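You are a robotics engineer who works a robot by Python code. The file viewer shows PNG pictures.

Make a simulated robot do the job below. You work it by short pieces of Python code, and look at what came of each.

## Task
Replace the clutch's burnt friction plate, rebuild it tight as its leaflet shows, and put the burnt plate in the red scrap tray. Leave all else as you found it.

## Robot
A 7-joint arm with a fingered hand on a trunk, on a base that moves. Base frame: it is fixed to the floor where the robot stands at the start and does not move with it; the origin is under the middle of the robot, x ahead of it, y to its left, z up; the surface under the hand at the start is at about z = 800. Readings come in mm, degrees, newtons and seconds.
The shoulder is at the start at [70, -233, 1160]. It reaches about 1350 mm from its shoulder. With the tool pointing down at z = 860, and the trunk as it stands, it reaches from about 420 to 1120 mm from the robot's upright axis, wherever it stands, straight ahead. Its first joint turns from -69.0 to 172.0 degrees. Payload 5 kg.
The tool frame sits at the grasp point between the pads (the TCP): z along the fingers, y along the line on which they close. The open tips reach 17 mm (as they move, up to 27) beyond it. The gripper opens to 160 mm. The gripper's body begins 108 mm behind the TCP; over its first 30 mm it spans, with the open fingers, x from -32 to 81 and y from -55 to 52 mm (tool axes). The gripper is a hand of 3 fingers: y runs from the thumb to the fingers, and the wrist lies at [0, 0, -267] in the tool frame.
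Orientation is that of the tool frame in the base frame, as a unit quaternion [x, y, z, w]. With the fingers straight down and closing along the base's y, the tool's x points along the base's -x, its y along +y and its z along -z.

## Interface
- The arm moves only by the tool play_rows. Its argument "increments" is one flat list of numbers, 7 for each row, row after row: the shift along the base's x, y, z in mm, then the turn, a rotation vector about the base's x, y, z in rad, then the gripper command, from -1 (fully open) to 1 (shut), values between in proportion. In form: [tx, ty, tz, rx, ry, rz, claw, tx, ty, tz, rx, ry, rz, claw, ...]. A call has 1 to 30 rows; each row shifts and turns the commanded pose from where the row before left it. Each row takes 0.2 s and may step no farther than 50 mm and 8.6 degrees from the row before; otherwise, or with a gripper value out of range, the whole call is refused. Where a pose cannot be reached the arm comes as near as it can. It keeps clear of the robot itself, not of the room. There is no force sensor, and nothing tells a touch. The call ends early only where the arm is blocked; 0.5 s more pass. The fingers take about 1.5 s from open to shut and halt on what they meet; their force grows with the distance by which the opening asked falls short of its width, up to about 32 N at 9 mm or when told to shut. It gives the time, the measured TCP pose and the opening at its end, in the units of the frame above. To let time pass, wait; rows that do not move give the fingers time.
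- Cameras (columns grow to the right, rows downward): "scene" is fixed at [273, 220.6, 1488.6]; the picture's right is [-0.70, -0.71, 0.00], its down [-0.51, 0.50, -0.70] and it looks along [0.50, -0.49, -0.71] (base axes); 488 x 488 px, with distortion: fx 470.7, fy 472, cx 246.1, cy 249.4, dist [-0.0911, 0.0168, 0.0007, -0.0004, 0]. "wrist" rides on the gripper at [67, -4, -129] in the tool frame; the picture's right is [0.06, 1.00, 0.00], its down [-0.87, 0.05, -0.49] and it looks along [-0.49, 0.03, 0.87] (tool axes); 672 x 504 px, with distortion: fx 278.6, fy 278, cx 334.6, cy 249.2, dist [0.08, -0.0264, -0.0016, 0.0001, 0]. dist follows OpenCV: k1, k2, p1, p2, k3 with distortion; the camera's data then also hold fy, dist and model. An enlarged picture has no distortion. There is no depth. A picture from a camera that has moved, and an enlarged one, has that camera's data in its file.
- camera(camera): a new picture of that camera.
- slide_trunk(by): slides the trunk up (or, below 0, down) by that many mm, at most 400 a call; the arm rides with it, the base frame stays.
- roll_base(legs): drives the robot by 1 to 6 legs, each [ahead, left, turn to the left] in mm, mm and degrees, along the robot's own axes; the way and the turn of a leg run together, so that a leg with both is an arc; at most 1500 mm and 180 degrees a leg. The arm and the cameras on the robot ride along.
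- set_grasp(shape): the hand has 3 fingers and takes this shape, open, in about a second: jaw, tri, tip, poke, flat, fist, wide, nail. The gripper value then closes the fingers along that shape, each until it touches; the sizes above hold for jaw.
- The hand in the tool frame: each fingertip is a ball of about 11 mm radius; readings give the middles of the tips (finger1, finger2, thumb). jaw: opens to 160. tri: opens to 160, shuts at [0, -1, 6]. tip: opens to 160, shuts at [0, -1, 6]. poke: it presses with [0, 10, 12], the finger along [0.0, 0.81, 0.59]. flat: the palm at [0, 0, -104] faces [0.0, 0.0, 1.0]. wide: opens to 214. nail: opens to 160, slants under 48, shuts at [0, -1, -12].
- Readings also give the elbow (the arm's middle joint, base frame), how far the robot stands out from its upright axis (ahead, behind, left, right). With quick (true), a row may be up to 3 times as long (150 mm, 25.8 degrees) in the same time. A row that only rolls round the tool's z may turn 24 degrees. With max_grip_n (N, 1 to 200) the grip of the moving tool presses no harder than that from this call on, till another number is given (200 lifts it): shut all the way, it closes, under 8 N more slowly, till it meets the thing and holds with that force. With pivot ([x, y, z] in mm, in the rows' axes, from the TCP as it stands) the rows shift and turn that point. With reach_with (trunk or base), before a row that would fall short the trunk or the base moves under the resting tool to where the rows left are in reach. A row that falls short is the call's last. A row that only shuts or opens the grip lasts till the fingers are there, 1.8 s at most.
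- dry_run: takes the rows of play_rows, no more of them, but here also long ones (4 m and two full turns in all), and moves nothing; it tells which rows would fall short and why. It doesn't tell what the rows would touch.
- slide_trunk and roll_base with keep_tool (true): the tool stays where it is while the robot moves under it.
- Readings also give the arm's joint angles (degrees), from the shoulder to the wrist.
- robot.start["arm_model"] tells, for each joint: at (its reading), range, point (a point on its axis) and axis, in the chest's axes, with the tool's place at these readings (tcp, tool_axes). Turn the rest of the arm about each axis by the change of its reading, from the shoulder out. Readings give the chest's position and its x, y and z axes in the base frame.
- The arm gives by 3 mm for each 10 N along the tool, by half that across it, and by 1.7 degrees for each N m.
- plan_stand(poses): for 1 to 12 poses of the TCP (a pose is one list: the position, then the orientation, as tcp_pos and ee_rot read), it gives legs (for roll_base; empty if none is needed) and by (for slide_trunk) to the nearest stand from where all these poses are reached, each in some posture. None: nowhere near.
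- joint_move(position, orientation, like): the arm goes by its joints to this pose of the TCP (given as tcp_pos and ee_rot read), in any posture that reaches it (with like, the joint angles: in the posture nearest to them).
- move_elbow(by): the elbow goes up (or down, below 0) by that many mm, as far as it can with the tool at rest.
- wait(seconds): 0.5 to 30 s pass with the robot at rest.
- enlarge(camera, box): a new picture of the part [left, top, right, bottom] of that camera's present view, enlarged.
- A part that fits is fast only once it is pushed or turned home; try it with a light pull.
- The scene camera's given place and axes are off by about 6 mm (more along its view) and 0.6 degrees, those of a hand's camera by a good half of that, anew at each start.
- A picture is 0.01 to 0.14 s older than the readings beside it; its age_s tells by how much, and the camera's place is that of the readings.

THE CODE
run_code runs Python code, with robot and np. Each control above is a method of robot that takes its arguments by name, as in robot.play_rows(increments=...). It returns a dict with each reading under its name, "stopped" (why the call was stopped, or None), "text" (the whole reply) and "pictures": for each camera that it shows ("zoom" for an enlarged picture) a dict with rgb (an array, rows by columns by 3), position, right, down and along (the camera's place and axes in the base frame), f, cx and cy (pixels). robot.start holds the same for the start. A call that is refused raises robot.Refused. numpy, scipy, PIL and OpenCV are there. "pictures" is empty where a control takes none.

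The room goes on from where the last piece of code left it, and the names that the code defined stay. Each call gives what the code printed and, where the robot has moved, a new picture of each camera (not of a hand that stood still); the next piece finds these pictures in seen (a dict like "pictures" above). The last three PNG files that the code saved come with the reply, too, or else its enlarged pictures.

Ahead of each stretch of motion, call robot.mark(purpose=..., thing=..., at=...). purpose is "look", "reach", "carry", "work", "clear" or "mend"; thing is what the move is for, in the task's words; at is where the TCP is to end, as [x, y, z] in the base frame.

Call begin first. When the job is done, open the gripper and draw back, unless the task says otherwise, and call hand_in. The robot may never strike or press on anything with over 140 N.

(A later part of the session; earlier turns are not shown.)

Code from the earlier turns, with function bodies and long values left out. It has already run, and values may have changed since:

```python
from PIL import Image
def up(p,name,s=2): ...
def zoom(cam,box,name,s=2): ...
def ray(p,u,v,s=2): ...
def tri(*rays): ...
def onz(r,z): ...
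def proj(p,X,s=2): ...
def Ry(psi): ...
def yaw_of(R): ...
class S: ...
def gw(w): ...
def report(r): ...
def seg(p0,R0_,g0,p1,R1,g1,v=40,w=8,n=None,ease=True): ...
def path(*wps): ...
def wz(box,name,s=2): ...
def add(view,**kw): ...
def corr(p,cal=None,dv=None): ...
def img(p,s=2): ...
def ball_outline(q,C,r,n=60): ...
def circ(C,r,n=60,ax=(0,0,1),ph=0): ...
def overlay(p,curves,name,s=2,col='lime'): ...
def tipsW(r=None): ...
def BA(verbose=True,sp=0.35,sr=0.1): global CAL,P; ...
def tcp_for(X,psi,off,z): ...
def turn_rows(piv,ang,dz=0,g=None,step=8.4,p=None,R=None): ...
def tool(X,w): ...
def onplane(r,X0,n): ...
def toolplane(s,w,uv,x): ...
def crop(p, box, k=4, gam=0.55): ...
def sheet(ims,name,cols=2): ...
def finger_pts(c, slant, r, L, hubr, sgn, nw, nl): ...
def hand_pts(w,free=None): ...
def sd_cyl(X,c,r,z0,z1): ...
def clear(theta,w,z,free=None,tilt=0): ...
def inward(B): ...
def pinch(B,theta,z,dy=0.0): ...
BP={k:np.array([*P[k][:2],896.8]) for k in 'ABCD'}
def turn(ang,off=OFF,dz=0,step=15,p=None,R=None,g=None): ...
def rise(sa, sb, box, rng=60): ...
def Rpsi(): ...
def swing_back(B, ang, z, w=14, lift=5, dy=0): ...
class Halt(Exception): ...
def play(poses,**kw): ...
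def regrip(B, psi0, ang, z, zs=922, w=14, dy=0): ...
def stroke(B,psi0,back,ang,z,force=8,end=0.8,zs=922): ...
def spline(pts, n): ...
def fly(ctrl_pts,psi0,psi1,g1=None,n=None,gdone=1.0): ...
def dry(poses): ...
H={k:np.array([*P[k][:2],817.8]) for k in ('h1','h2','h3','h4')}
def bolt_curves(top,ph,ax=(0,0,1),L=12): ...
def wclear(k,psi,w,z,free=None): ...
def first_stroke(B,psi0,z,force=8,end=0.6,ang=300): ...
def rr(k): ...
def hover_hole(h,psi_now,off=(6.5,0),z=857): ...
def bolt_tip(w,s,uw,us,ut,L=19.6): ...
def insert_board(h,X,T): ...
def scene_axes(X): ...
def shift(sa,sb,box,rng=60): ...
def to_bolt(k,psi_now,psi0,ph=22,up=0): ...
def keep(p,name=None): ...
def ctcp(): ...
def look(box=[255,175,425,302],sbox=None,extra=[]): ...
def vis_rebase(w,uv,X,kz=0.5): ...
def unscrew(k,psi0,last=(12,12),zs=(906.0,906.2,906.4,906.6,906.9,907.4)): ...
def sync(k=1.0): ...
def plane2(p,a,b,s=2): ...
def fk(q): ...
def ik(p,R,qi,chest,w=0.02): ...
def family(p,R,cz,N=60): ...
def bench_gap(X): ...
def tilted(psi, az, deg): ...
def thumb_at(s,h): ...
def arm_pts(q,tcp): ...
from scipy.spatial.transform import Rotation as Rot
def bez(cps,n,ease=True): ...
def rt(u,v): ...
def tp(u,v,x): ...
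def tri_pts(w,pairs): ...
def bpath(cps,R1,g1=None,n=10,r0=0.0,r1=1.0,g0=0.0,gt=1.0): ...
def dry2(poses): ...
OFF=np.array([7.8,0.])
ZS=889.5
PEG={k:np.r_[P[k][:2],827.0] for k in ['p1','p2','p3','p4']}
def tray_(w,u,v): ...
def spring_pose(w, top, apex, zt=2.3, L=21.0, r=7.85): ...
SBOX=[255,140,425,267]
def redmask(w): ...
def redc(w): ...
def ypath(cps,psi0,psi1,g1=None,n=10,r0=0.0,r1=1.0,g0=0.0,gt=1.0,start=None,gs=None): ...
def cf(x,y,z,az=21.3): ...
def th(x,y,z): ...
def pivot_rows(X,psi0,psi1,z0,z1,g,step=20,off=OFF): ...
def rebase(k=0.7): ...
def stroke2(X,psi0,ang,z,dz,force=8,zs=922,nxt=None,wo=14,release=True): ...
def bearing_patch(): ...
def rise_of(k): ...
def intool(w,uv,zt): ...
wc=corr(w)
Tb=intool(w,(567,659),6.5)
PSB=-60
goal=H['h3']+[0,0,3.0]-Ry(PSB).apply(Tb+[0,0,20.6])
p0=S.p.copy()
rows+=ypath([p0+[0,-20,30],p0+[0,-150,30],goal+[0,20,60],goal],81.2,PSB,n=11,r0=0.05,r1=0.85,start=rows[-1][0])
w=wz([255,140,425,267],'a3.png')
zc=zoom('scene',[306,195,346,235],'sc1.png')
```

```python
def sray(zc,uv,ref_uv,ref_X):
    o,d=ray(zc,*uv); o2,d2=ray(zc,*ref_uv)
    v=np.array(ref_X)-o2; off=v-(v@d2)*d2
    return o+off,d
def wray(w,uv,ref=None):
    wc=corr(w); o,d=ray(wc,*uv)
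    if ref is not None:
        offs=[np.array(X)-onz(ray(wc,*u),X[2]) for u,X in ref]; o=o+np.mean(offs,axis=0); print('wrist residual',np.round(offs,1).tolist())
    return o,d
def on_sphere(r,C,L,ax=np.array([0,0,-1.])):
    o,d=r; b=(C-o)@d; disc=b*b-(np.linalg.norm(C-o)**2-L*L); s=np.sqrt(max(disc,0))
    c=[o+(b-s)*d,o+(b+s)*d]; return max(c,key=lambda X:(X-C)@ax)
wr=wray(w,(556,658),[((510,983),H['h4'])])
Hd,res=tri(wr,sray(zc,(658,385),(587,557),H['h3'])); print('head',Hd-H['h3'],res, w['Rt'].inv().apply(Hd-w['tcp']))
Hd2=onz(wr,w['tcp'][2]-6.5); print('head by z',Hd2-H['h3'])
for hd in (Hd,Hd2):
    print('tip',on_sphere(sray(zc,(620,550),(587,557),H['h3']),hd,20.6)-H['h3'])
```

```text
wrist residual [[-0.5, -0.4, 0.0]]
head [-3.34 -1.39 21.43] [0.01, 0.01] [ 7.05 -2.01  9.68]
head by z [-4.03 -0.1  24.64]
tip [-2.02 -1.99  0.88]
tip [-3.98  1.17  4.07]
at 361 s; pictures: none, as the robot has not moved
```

```python
p0=S.p.copy()
r=play([(p0+[1.7,2.0,0.3],S.R,1.0)])
w=wz([255,140,425,267],'a3.png'); print(ctcp(),S.p)
zc=zoom('scene',[306,195,346,235],'sc1.png')
```

```text
t 361.9 tcp [687.9, -453.3, 849.1] err [-2.08  0.35  0.9 ] rot err [-0.21 -0.14  0.16] w 3.2 stop None
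   tips [[14.7, 11.6, 6.2], [-15.2, 8.4, 5.0], [-0.4, -14.9, 5.1]] j [122.9, 58.8, -128.9, 110.6, -75.0, 11.3, 107.6]
cam tcp [ 688.7  -453.27  850.28] err [-1.28  0.38  2.08]
[ 688.7  -453.27  850.28] [ 689.98 -453.65  848.2 ]
at 362 s; pictures: scene, wrist, a3.png, sc1.png
```

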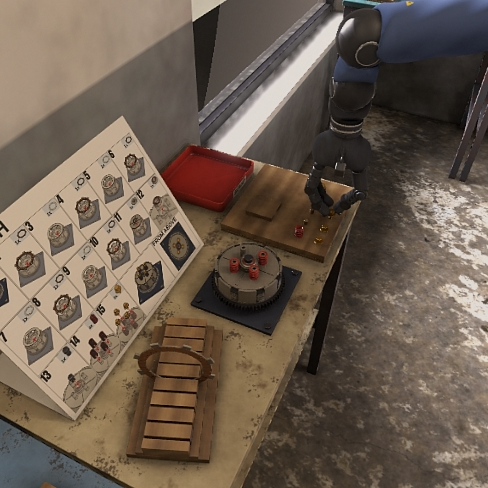

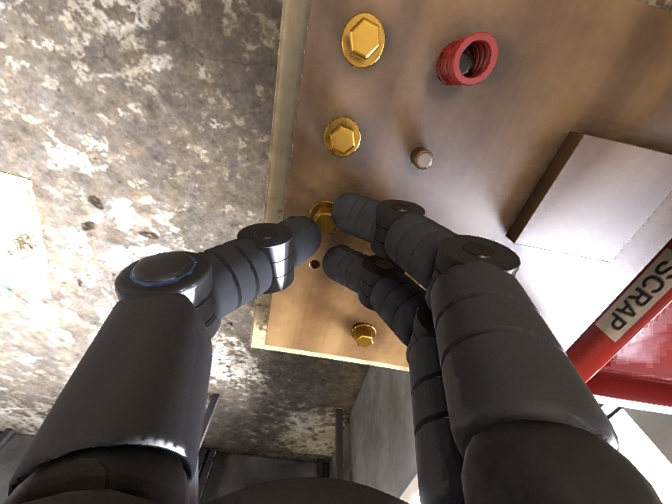

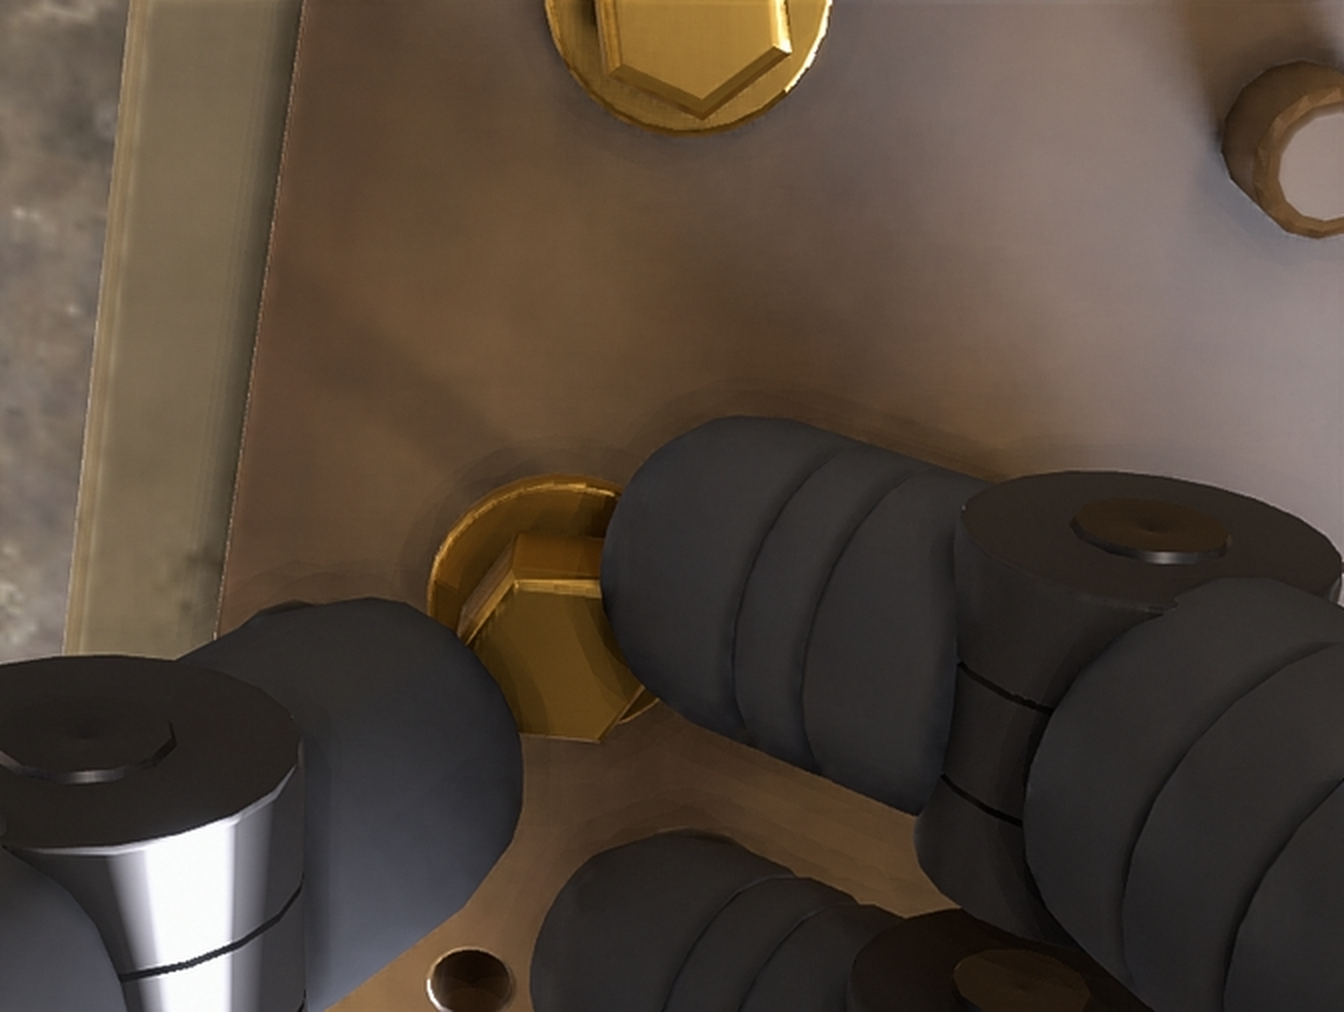

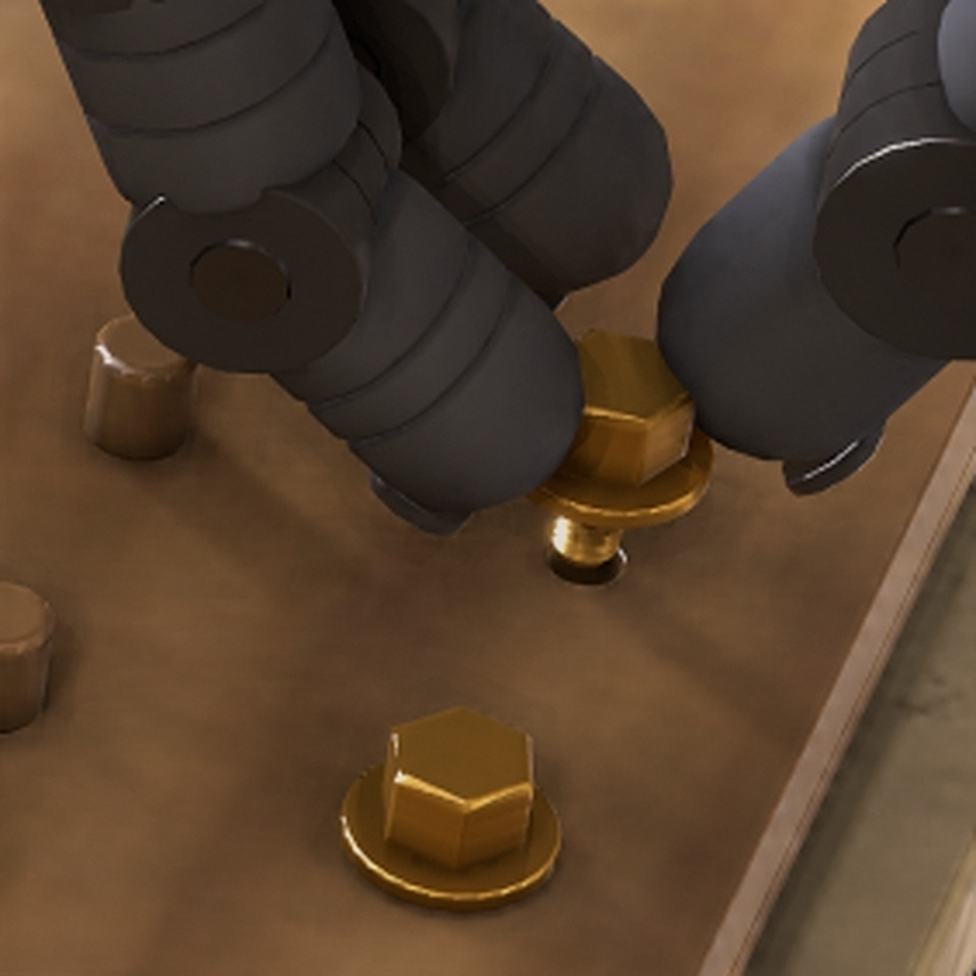

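```python
p0=S.p.copy(); d=np.array([0.5,0.4,-9.7])
r=play([(p0+d*f,S.R,1.0) for f in (0.2,0.45,0.75,1)])
w=wz([255,140,425,267],'a3.png'); print(ctcp(),S.p)
zc=zoom('scene',[306,195,346,235],'sc1.png')
```

```text
t 363.2 tcp [688.5, -452.9, 838.9] err [-1.98  0.35  0.4 ] rot err [-0.21 -0.14  0.16] w 3.5 stop None
   tips [[14.8, 10.1, 6.1], [-15.2, 8.4, 5.0], [-0.4, -14.9, 5.1]] j [121.9, 58.8, -128.9, 110.4, -74.4, 10.6, 107.6]
cam tcp [ 689.68 -452.83  839.95] err [-0.8   0.41  1.45]
[ 689.68 -452.83  839.95] [ 690.48 -453.25  838.5 ]
at 363 s; pictures: scene, wrist, a3.png, sc1.png
```

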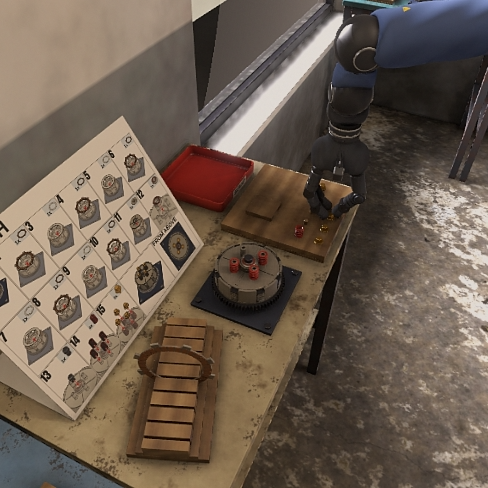

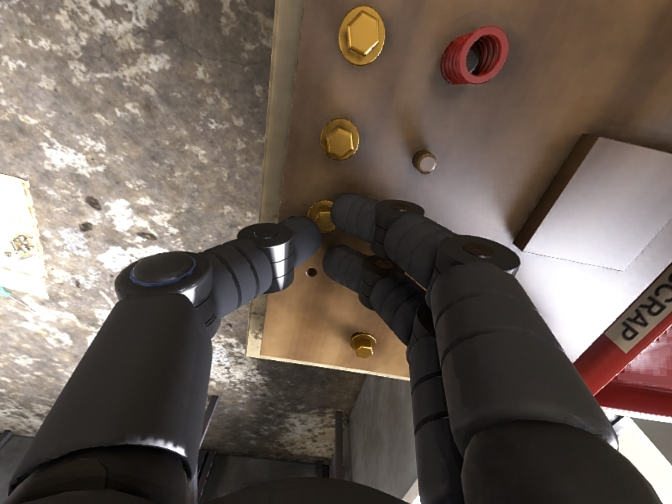

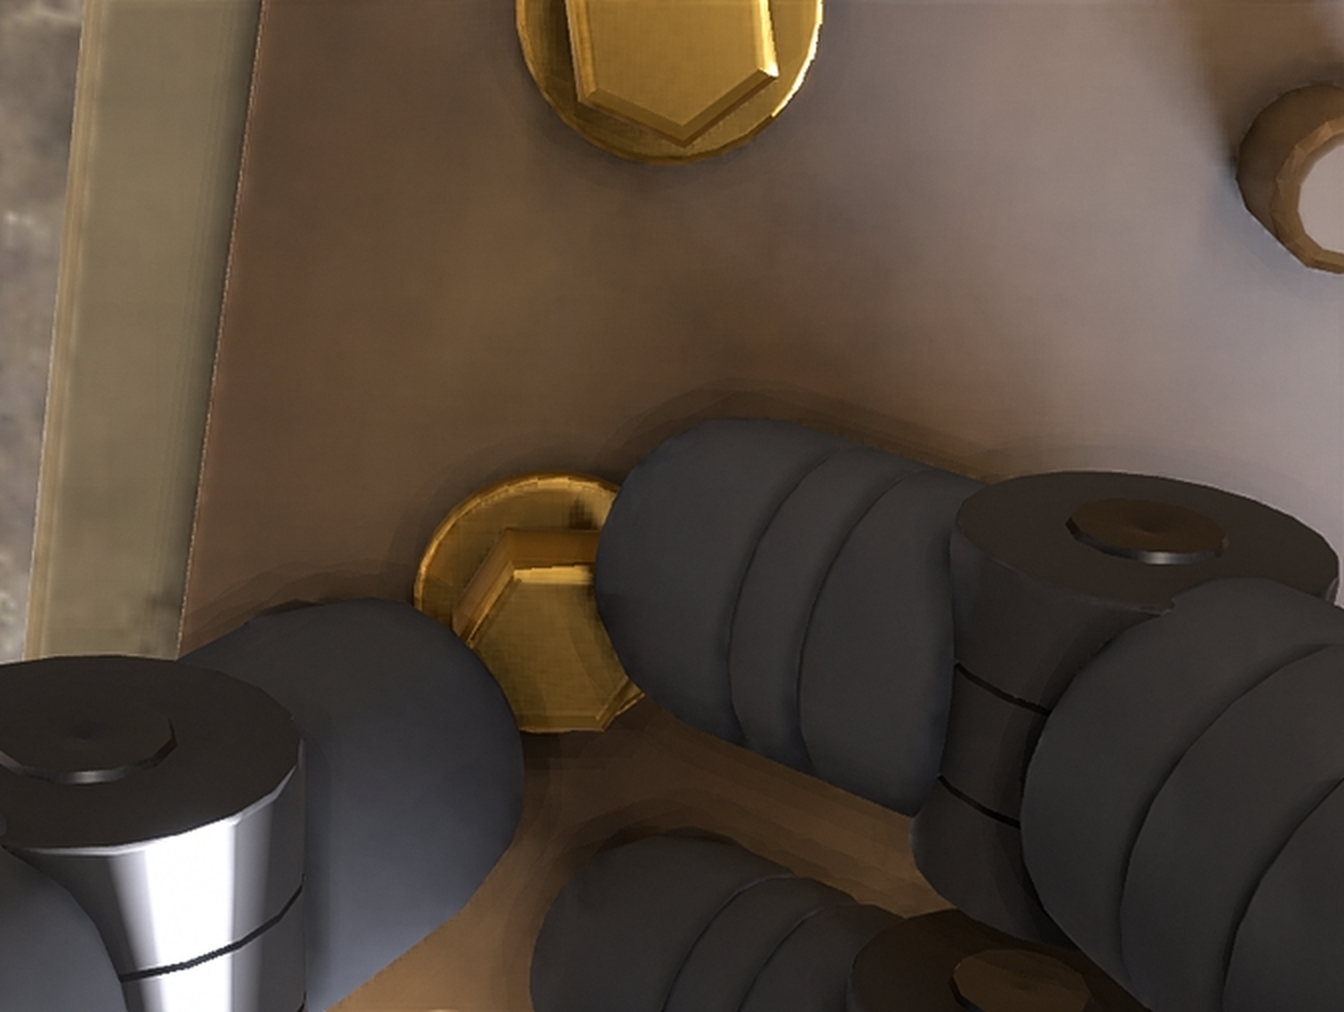

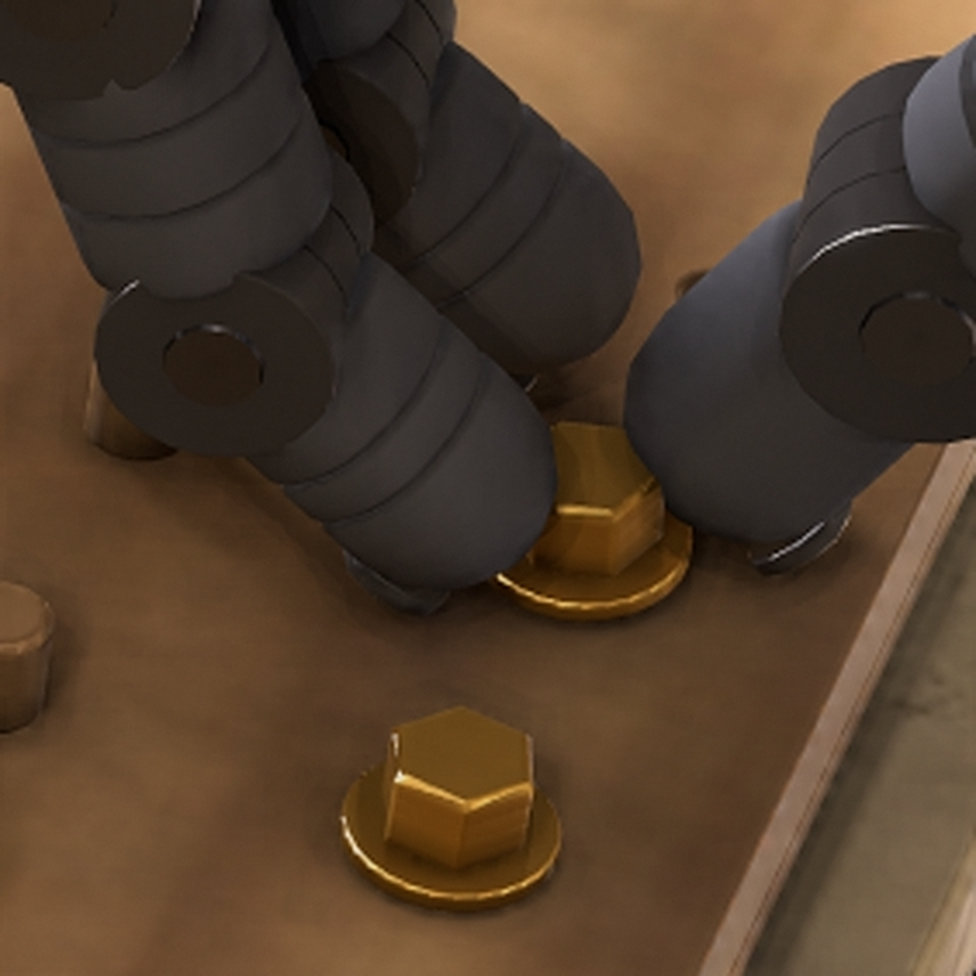

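```python
def release_rows(w_open=26,up=26):
    p0=S.p.copy(); g=gw(w_open)
    return [(p0,S.R,g),(p0+[0,0,up*0.3],S.R,g),(p0+[0,0,up],S.R,g)]
def L3(x): return [float(v) for v in np.round(x,1)]
def go_spring(k,psi_now,psi,thing_left,w_open=26):
    robot.mark(purpose='clear',thing=thing_left,at=L3(S.p+[0,0,26]))
    play(release_rows(w_open))
    hv=tcp_for(BP[k],psi,OFF,915)
    robot.mark(purpose='reach',thing='clutch spring',at=L3(tcp_for(BP[k],psi,OFF,ZS)))
    n=max(9,int(abs(psi-psi_now)/17)+1)
    play(ypath([S.p+np.array([0,10,70]),hv+np.array([0,-40,35]),hv],psi_now,psi,gw(26),n=n,r1=0.9,gt=0.5),quick=True)
    print('rebase',rebase())
    z0=S.p[2]; R_=Ry(psi)
    rows=[(tcp_for(BP[k],psi,OFF,z0+(ZS-z0)*f),R_,gw(26)) for f in (0.2,0.6,0.9,1)]+[(tcp_for(BP[k],psi,OFF,ZS),R_,1.0)]
    play(rows,max_grip_n=6)
    print('width',S.last['width'])
def spring_to_peg(pk,psi,psi_b=None):
    psi_b=psi if psi_b is None else psi_b
    goal=PEG[pk]+[0,0,3.5]-Ry(psi_b).apply([7.6,0,23.3])
    robot.mark(purpose='carry',thing='clutch spring',at=L3(goal-[0,0,12]))
    p0=S.p.copy()
    rows=[(p0+[0,0,dz],S.R,1.0) for dz in (4,13,24)]
    n=max(9,int(abs(psi-psi_b)/15)+1)
    rows+=ypath([p0+[0,0,48],p0+[0,-90,45],goal+[0,10,55],goal],psi,psi_b,n=n,r0=0.1,r1=0.85,start=rows[-1][0])
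    play(rows,quick=True)
go_spring('C',PSB,40.6,'clutch bolt',18)
if 7<S.last['width']<13:
    spring_to_peg('p2',40.6)
w=wz(SBOX,'a3.png'); print(ctcp(),S.p)
zc=zoom('scene',[280,192,330,242],'sc1.png')
```

```text
t 365.1 tcp [689.3, -453.7, 864.1] err [-1.18 -0.45 -0.4 ] rot err [-0.11 -0.2  -0.41] w 18.5 stop None
   tips [[14.9, 18.6, 5.3], [-15.0, 18.8, 6.4], [-0.8, -21.1, 5.3]] j [124.6, 58.6, -129.3, 110.4, -75.7, 12.6, 107.9]
t 367.3 tcp [690.6, -162.0, 913.9] err [-2.42  0.4  -1.1 ] rot err [ 0.   0.  -0.1] w 25.9 stop None
   tips [[15.4, 22.1, 6.9], [-15.4, 22.8, 6.3], [-0.6, -24.9, 4.8]] j [123.9, 33.5, -122.1, 115.6, -67.5, 19.7, 37.7]
rebase [-0.6  1.5 -1.5]
t 369.6 tcp [692.9, -161.7, 889.5] err [-0.12  0.7   0.  ] rot err [ 0.11  0.04 -0.36] w 7.2 stop None
   tips [[15.5, 16.7, 6.9], [-15.1, 8.4, 5.4], [0.0, -18.4, 5.2]] j [122.3, 33.4, -123.1, 115.5, -66.2, 17.8, 37.8]
width 7.2
t 372.5 tcp [714.8, -391.7, 853.5] err [ 0.35 -0.41 -0.3 ] rot err [ 0.15 -0.07 -0.36] w 5.6 stop None
   tips [[14.7, 16.7, 6.8], [-15.2, 7.2, 5.1], [-1.0, -14.9, 4.9]] j [123.1, 51.6, -130.3, 109.8, -70.9, 14.0, 13.3]
cam tcp [ 715.69 -391.79  853.92] err [ 1.24 -0.49  0.12]
[ 715.69 -391.79  853.92] [ 714.45 -391.29  853.8 ]
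at 372 s; pictures: scene, wrist, a3.png, sc1.png
```

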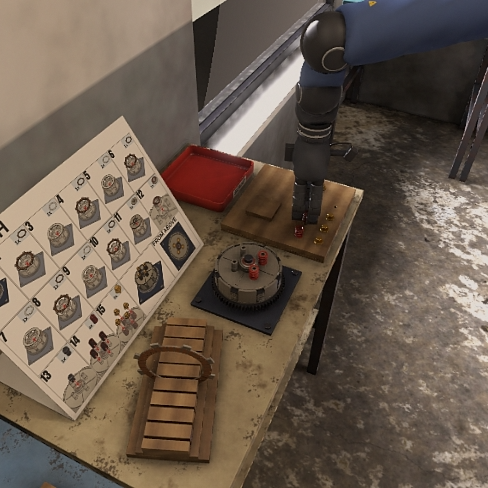

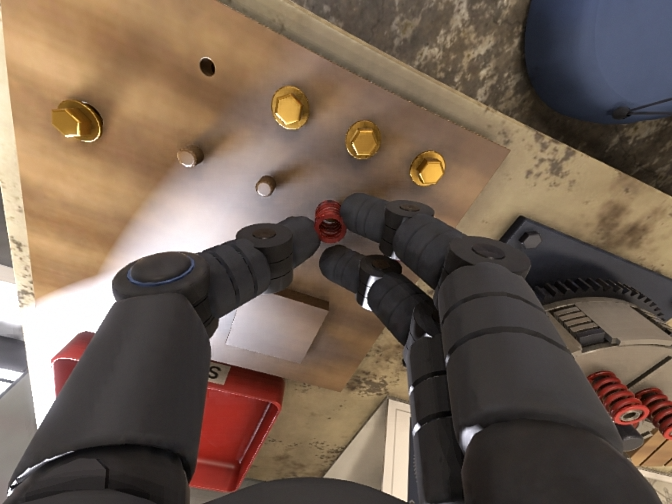

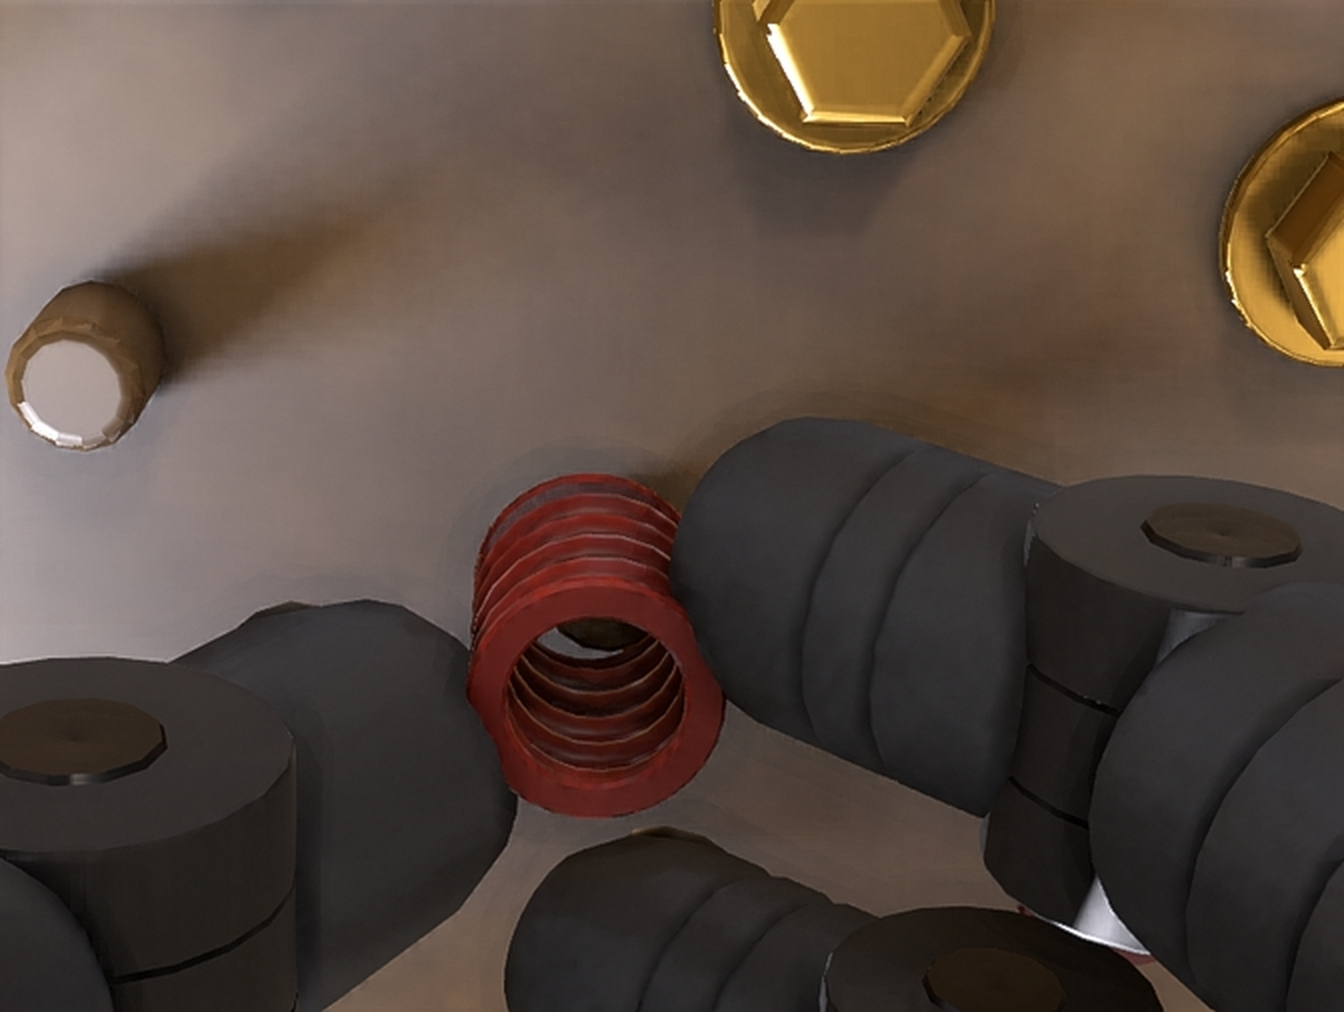

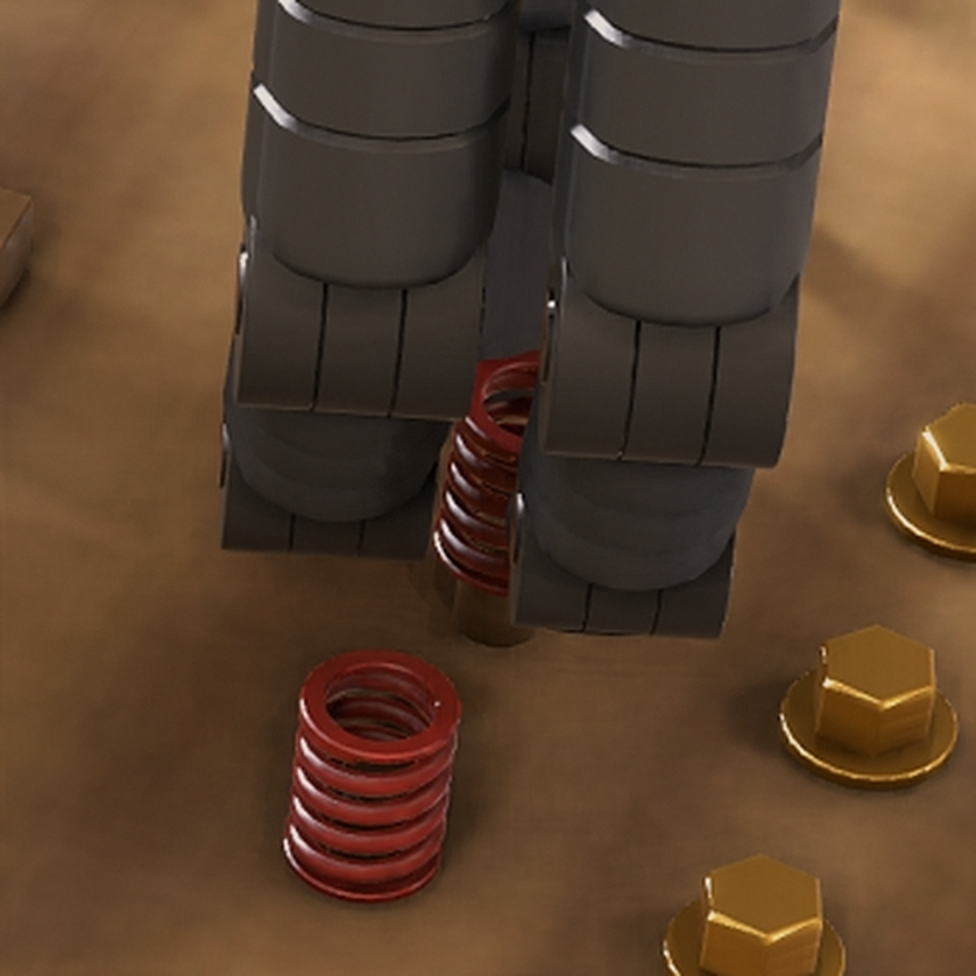

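```python
def spring_err(w,top,apex,target,refs,ztop=827):
    wc=corr(w); T_,B_=spring_pose(w,top,apex,r=8.1)
    res=np.mean([onz(ray(wc,*uv),X[2])-X for uv,X in refs],axis=0) if refs else np.zeros(3)
    Bb=w['tcp']+w['Rt'].apply(B_)
    e=Bb-(np.array(target)+res); print('top',np.round(T_,1),'bottom',np.round(B_,1),'residual',np.round(res,1),'err',np.round(e,1),'lag',np.round(w['tcp']-res-S.p,1))
    return e,w['tcp']-res-S.p
e,lag=spring_err(w,(596,696),(585,473),PEG['p2'],[((70,388),PEG['p3'])])
wc=corr(w); print('peg by far edge',onz(ray(wc,608,650),826.3)+4.5*w['Rt'].apply([1,0,0])-PEG['p2'])
```

```text
top [7.9 1.4 2.3] bottom [ 7.3 -0.1 23.3] residual [2.4 1.9 0. ] err [-0.8 -2.2  3.6] lag [-1.1 -2.4  0.1]
peg by far edge [ 2.18  3.48 -0.71]
at 372 s; pictures: none, as the robot has not moved
```

```python
def lower_spring(dx,dy,down=12.4):
    c0=redc(wz(SBOX,'a3.png'))
    p0=S.p.copy(); d=S.R.apply([dx,dy,0])
    play([(p0+d+[0,0,-down*f],S.R,1.0) for f in (0.03,0.15,0.4,0.72,1)])
    w=wz(SBOX,'a3.png'); c1=redc(w); print('in-hand shift',np.round(c1-c0,1)); return w,c1-c0
w,dc=lower_spring(-1.1,1.5)
zc=zoom('scene',[280,192,330,242],'sc1.png')
```

```text
t 373.7 tcp [712.3, -390.8, 843.2] err [-2.01 -1.36  1.8 ] rot err [ 0.    0.   -0.36] w 5.6 stop None
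   tips [[14.7, 16.7, 6.8], [-15.2, 7.2, 5.1], [-1.0, -14.9, 4.9]] j [122.2, 51.6, -130.3, 110.0, -70.4, 13.2, 13.6]
in-hand shift [-1.6  0.1  1.8]
at 374 s; pictures: scene, wrist, a3.png, sc1.png
```

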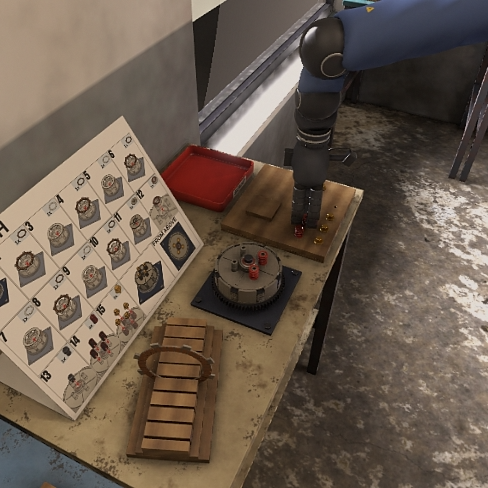

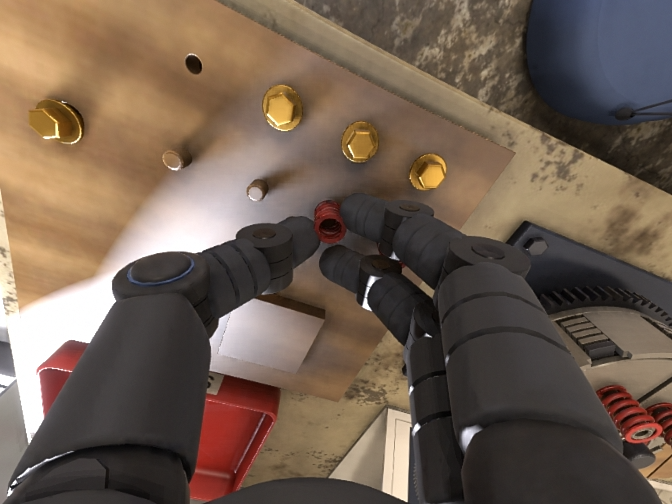

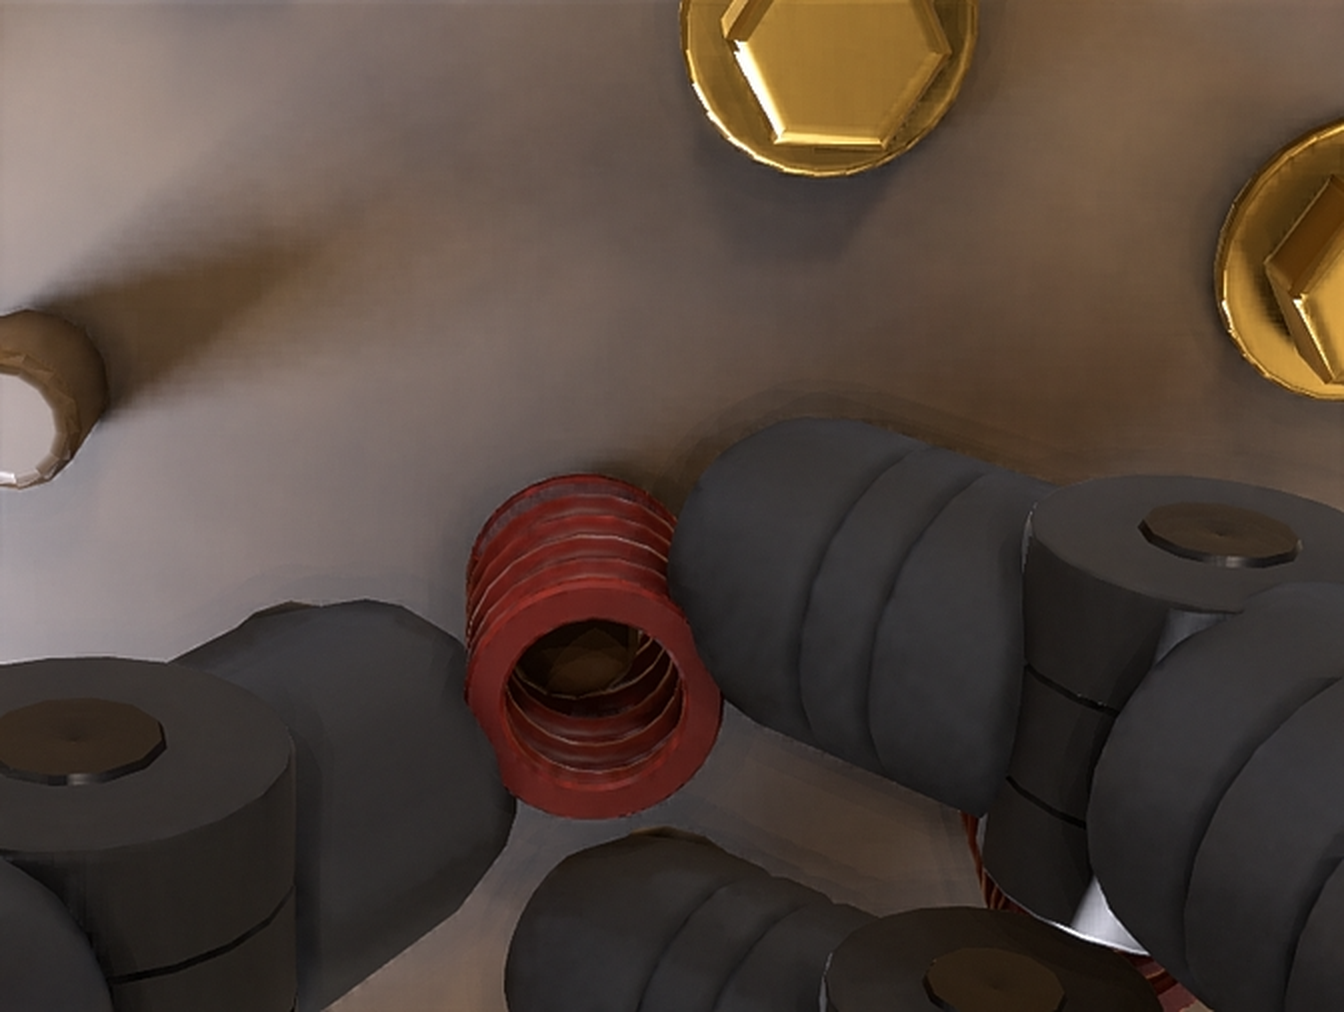

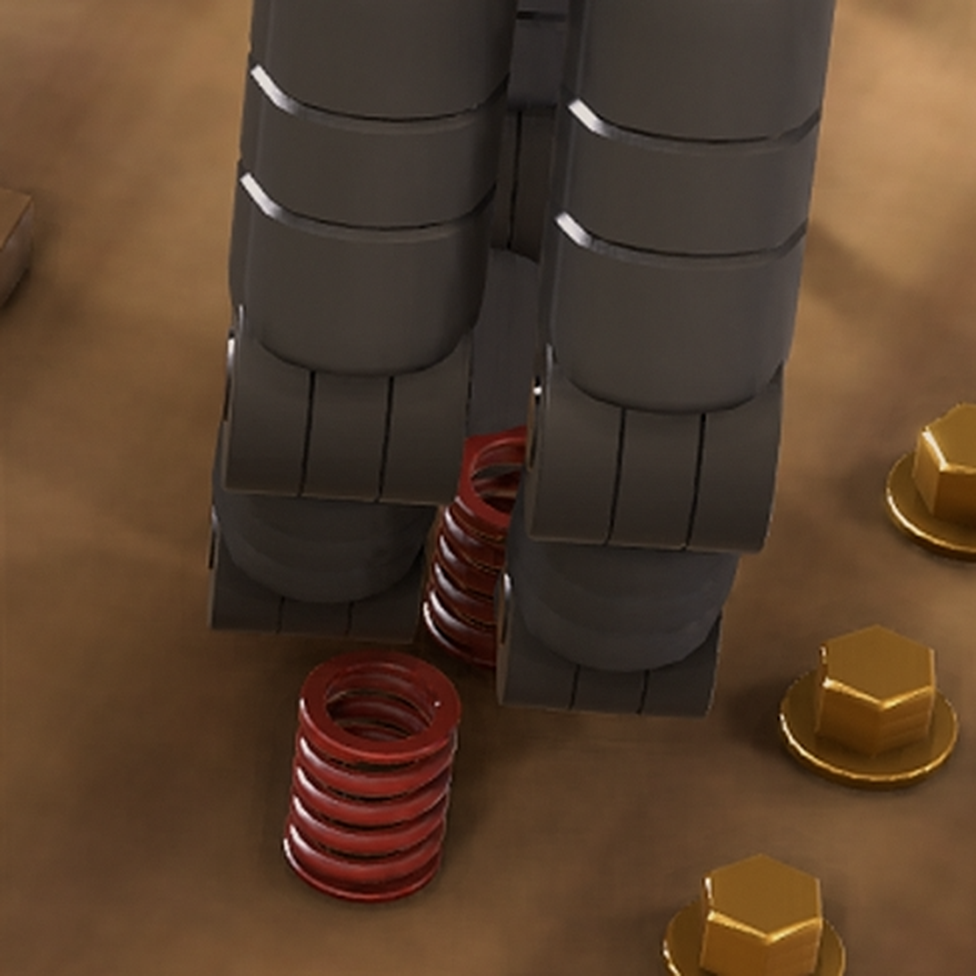

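```python
go_spring('D',40.6,130.6,'clutch spring',20)
if 4<S.last['width']<13:
    spring_to_peg('p3',130.6)
w=wz(SBOX,'a3.png'); print(ctcp(),S.p)
zc=zoom('scene',[285,182,335,232],'sc1.png')
```

```text
t 375.7 tcp [712.8, -390.7, 867.8] err [-1.51 -1.26  0.4 ] rot err [ 0.11  0.04 -0.36] w 19.2 stop None
   tips [[14.3, 20.6, 7.2], [-14.6, 22.5, 7.3], [0.0, -21.1, 4.7]] j [123.8, 51.7, -129.3, 109.8, -72.3, 14.8, 13.2]
t 378.1 tcp [643.4, -176.5, 916.5] err [-3.11 -1.19  1.5 ] rot err [ 0.04  0.36 -0.14] w 22.9 stop None
   tips [[15.7, 23.4, 7.6], [-15.3, 22.8, 6.9], [-0.5, -24.3, 4.8]] j [127.4, 36.0, -124.2, 122.3, -65.5, 19.6, -48.9]
rebase [-1.7 -1.7  2.1]
t 380.2 tcp [646.7, -175.1, 890.5] err [0.19 0.21 1.  ] rot err [ 0.04  0.36 -0.14] w 5.6 stop None
   tips [[15.2, 16.2, 6.6], [-15.2, 7.7, 7.2], [0.0, -17.3, 5.4]] j [124.9, 35.7, -124.7, 122.0, -64.7, 17.1, -48.9]
width 5.6
t 383.1 tcp [717.8, -426.5, 852.1] err [-0.54  1.36 -1.7 ] rot err [ 0.19  0.42 -0.04] w 4.5 stop None
   tips [[15.2, 16.2, 6.6], [-16.5, 6.9, 5.7], [-0.5, -14.6, 5.3]] j [125.0, 52.8, -133.7, 107.6, -70.3, 15.1, -80.9]
cam tcp [ 719.38 -427.57  853.95] err [1.04 0.29 0.15]
[ 719.38 -427.57  853.95] [ 718.34 -427.86  853.8 ]
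at 383 s; pictures: scene, wrist, a3.png, sc1.png
```

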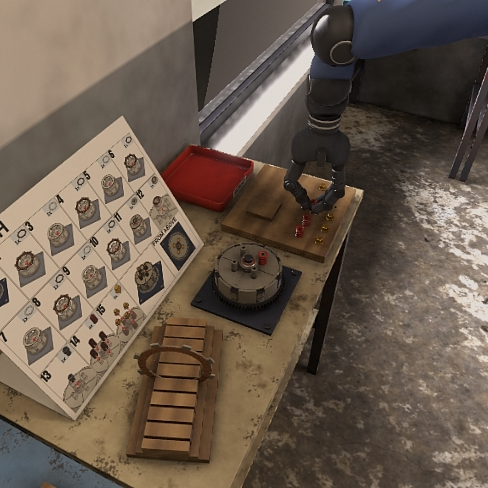

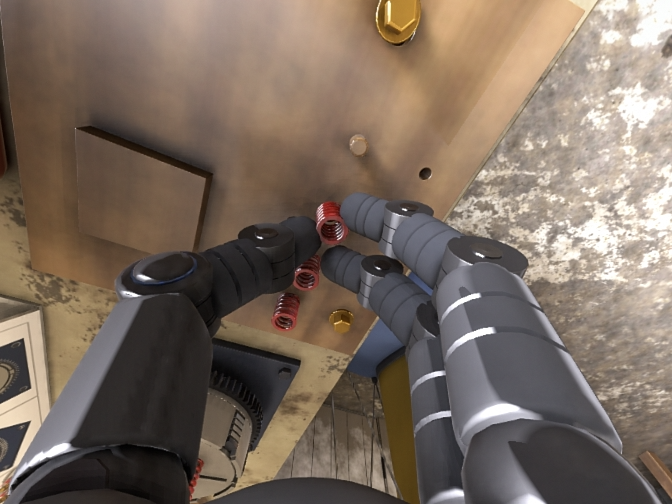

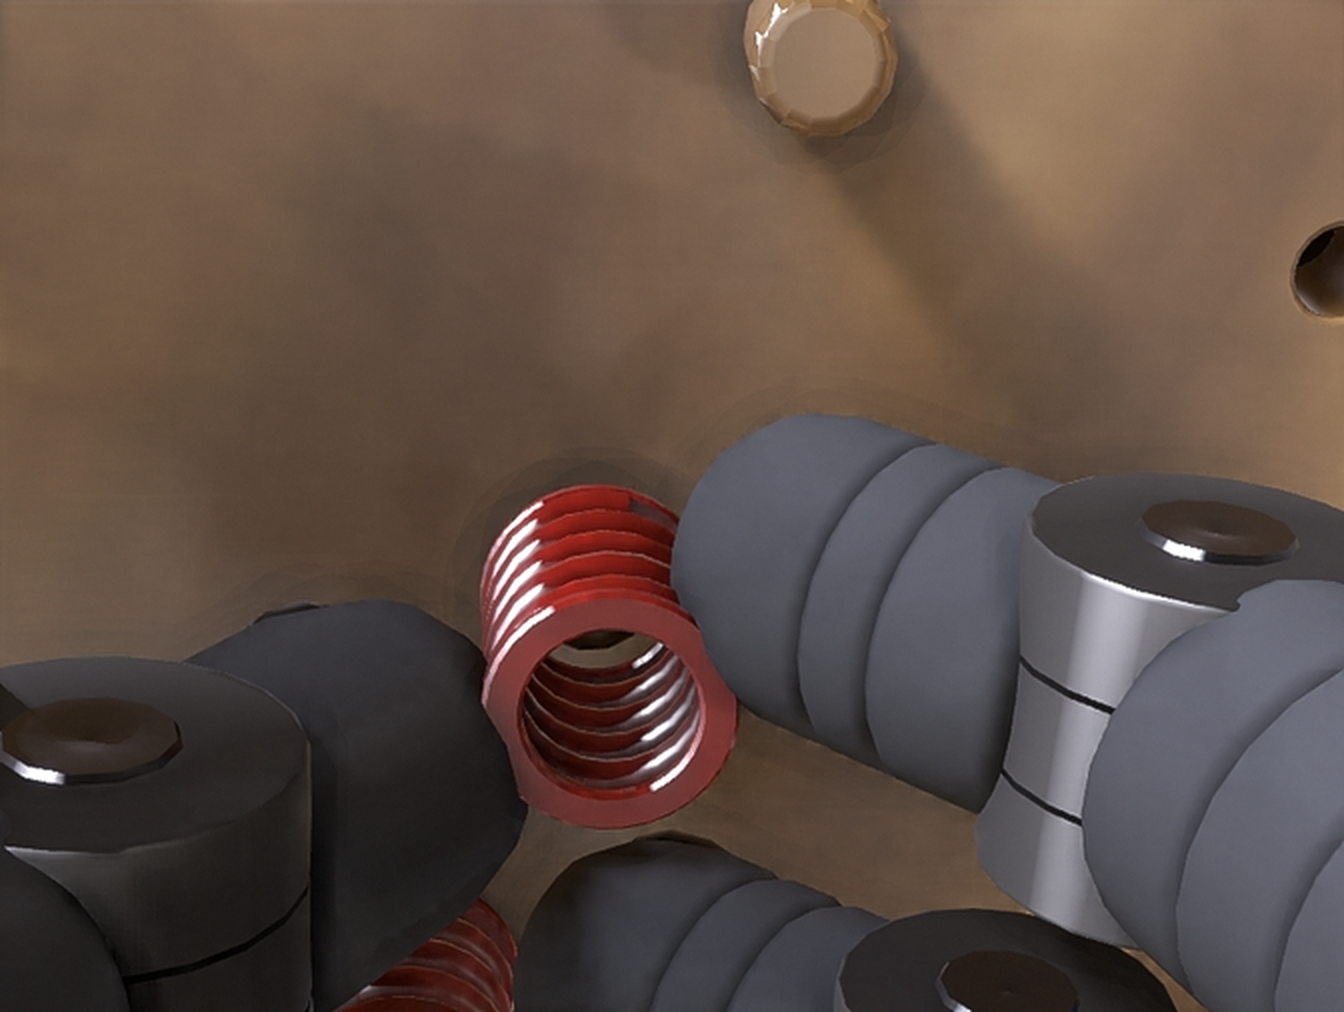

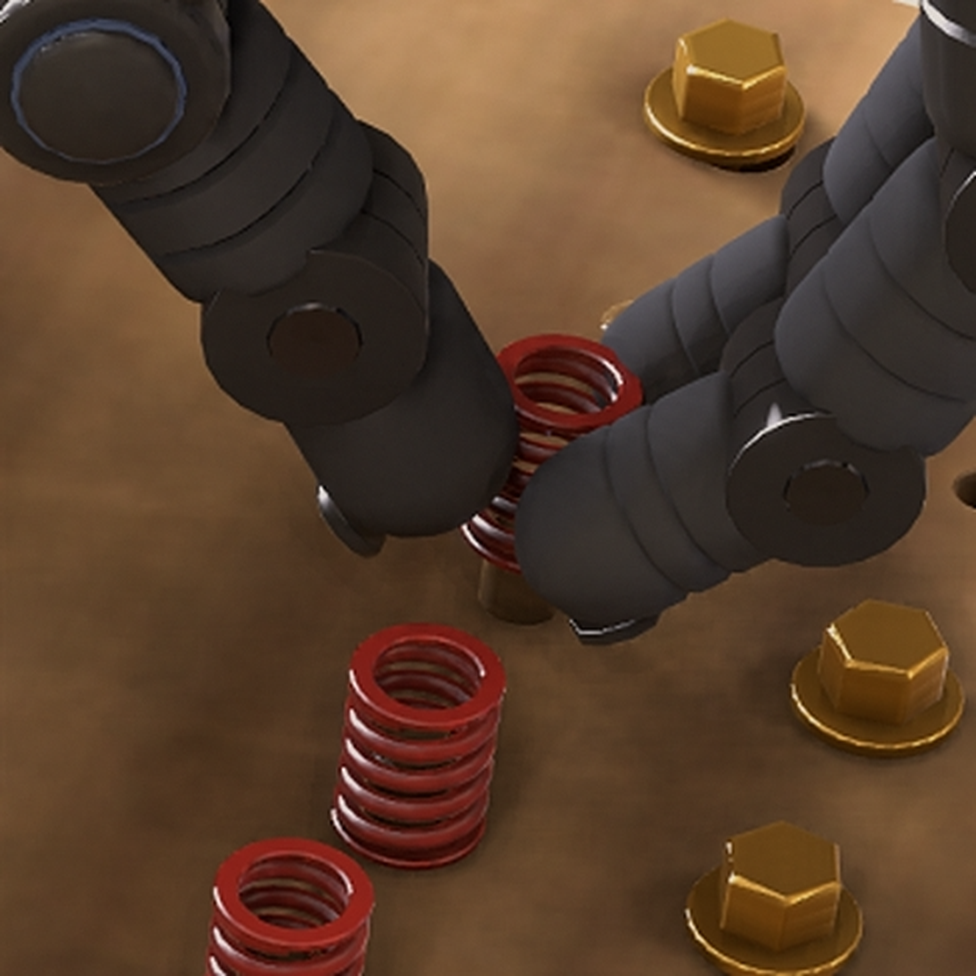

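```python
e,lag=spring_err(w,(610,709),(597,484),PEG['p3'],[((826,64),PEG['p4'])])
print(w['Rt'].inv().apply(e))
wc=corr(w); pe=onz(ray(wc,598,651),826.3)+4.5*w['Rt'].apply([1,0,0]); print('peg by far edge',pe-PEG['p3'])
T_,B_=spring_pose(w,(610,709),(597,484),r=8.1); print(w['Rt'].inv().apply(w['tcp']+w['Rt'].apply(B_)-pe))
```

```text
top [7.1 2.3 2.3] bottom [ 6.5  0.8 23.3] residual [-1.5  1.6  0. ] err [ 1.1 -0.9  3.6] lag [ 2.6 -1.3  0.2]
[ 1.39 -0.24 -3.62]
peg by far edge [-2.49  1.92 -0.73]
[ 2.26 -0.77 -4.36]
at 383 s; pictures: none, as the robot has not moved
```

```python
w,dc=lower_spring(-1.2,-0.5)
Image.fromarray(w['rgb']).save('prev.png')
if np.abs(dc[:2]).max()<7:
    go_spring('B',130.6,220.6,'clutch spring',20)
    if 3<S.last['width']<13:
        spring_to_peg('p4',220.6)
    w=wz(SBOX,'a3.png'); print(ctcp(),S.p)
zc=zoom('scene',[290,175,340,225],'sc1.png')
```

```text
t 384.5 tcp [718.6, -425.4, 843.1] err [0.66 1.23 1.7 ] rot err [ 0.05  0.1  -0.14] w 4.8 stop None
   tips [[15.2, 16.2, 6.6], [-16.5, 6.9, 5.7], [-0.5, -14.6, 5.3]] j [123.0, 53.2, -132.1, 107.5, -70.6, 13.8, -80.8]
in-hand shift [-0.7  2.  -0.7]
t 386.4 tcp [718.9, -425.9, 867.0] err [ 0.96  0.73 -0.4 ] rot err [ 0.1   0.21 -0.14] w 19.4 stop None
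   tips [[14.5, 20.7, 6.0], [-14.0, 19.4, 6.2], [0.2, -22.1, 4.2]] j [124.7, 53.4, -131.3, 107.4, -72.5, 15.3, -81.3]
t 388.7 tcp [661.8, -220.8, 913.8] err [ 2.59  0.79 -1.2 ] rot err [-0.18 -0.19  0.  ] w 24.4 stop None
   tips [[15.0, 23.4, 6.0], [-15.1, 22.6, 6.3], [0.5, -25.7, 3.9]] j [128.4, 39.0, -127.3, 120.6, -66.1, 18.9, -144.4]
rebase [2.6 0.6 0.4]
t 390.9 tcp [658.8, -221.4, 889.1] err [-0.41  0.19 -0.4 ] rot err [-0.07 -0.15  0.  ] w 7.8 stop None
   tips [[14.9, 17.5, 6.8], [-15.5, 10.8, 6.4], [-0.2, -17.1, 5.4]] j [126.1, 39.1, -127.7, 121.0, -65.1, 16.4, -144.0]
width 7.8
t 394.3 tcp [726.7, -459.8, 871.8] err [-5.43 16.56 18.  ] rot err [-0.43 -0.16 -0.61] w 6.7 stop None
   tips [[15.1, 17.6, 6.1], [-14.9, 6.2, 4.9], [0.2, -14.3, 4.9]] j [133.6, 49.3, -146.5, 106.2, -63.2, 19.4, -171.9]
cam tcp [ 726.39 -460.09  872.08] err [-5.74 16.28 18.28]
[ 726.39 -460.09  872.08] [ 732.13 -476.36  853.8 ]
at 394 s; pictures: scene, wrist, prev.png, a3.png, sc1.png
```

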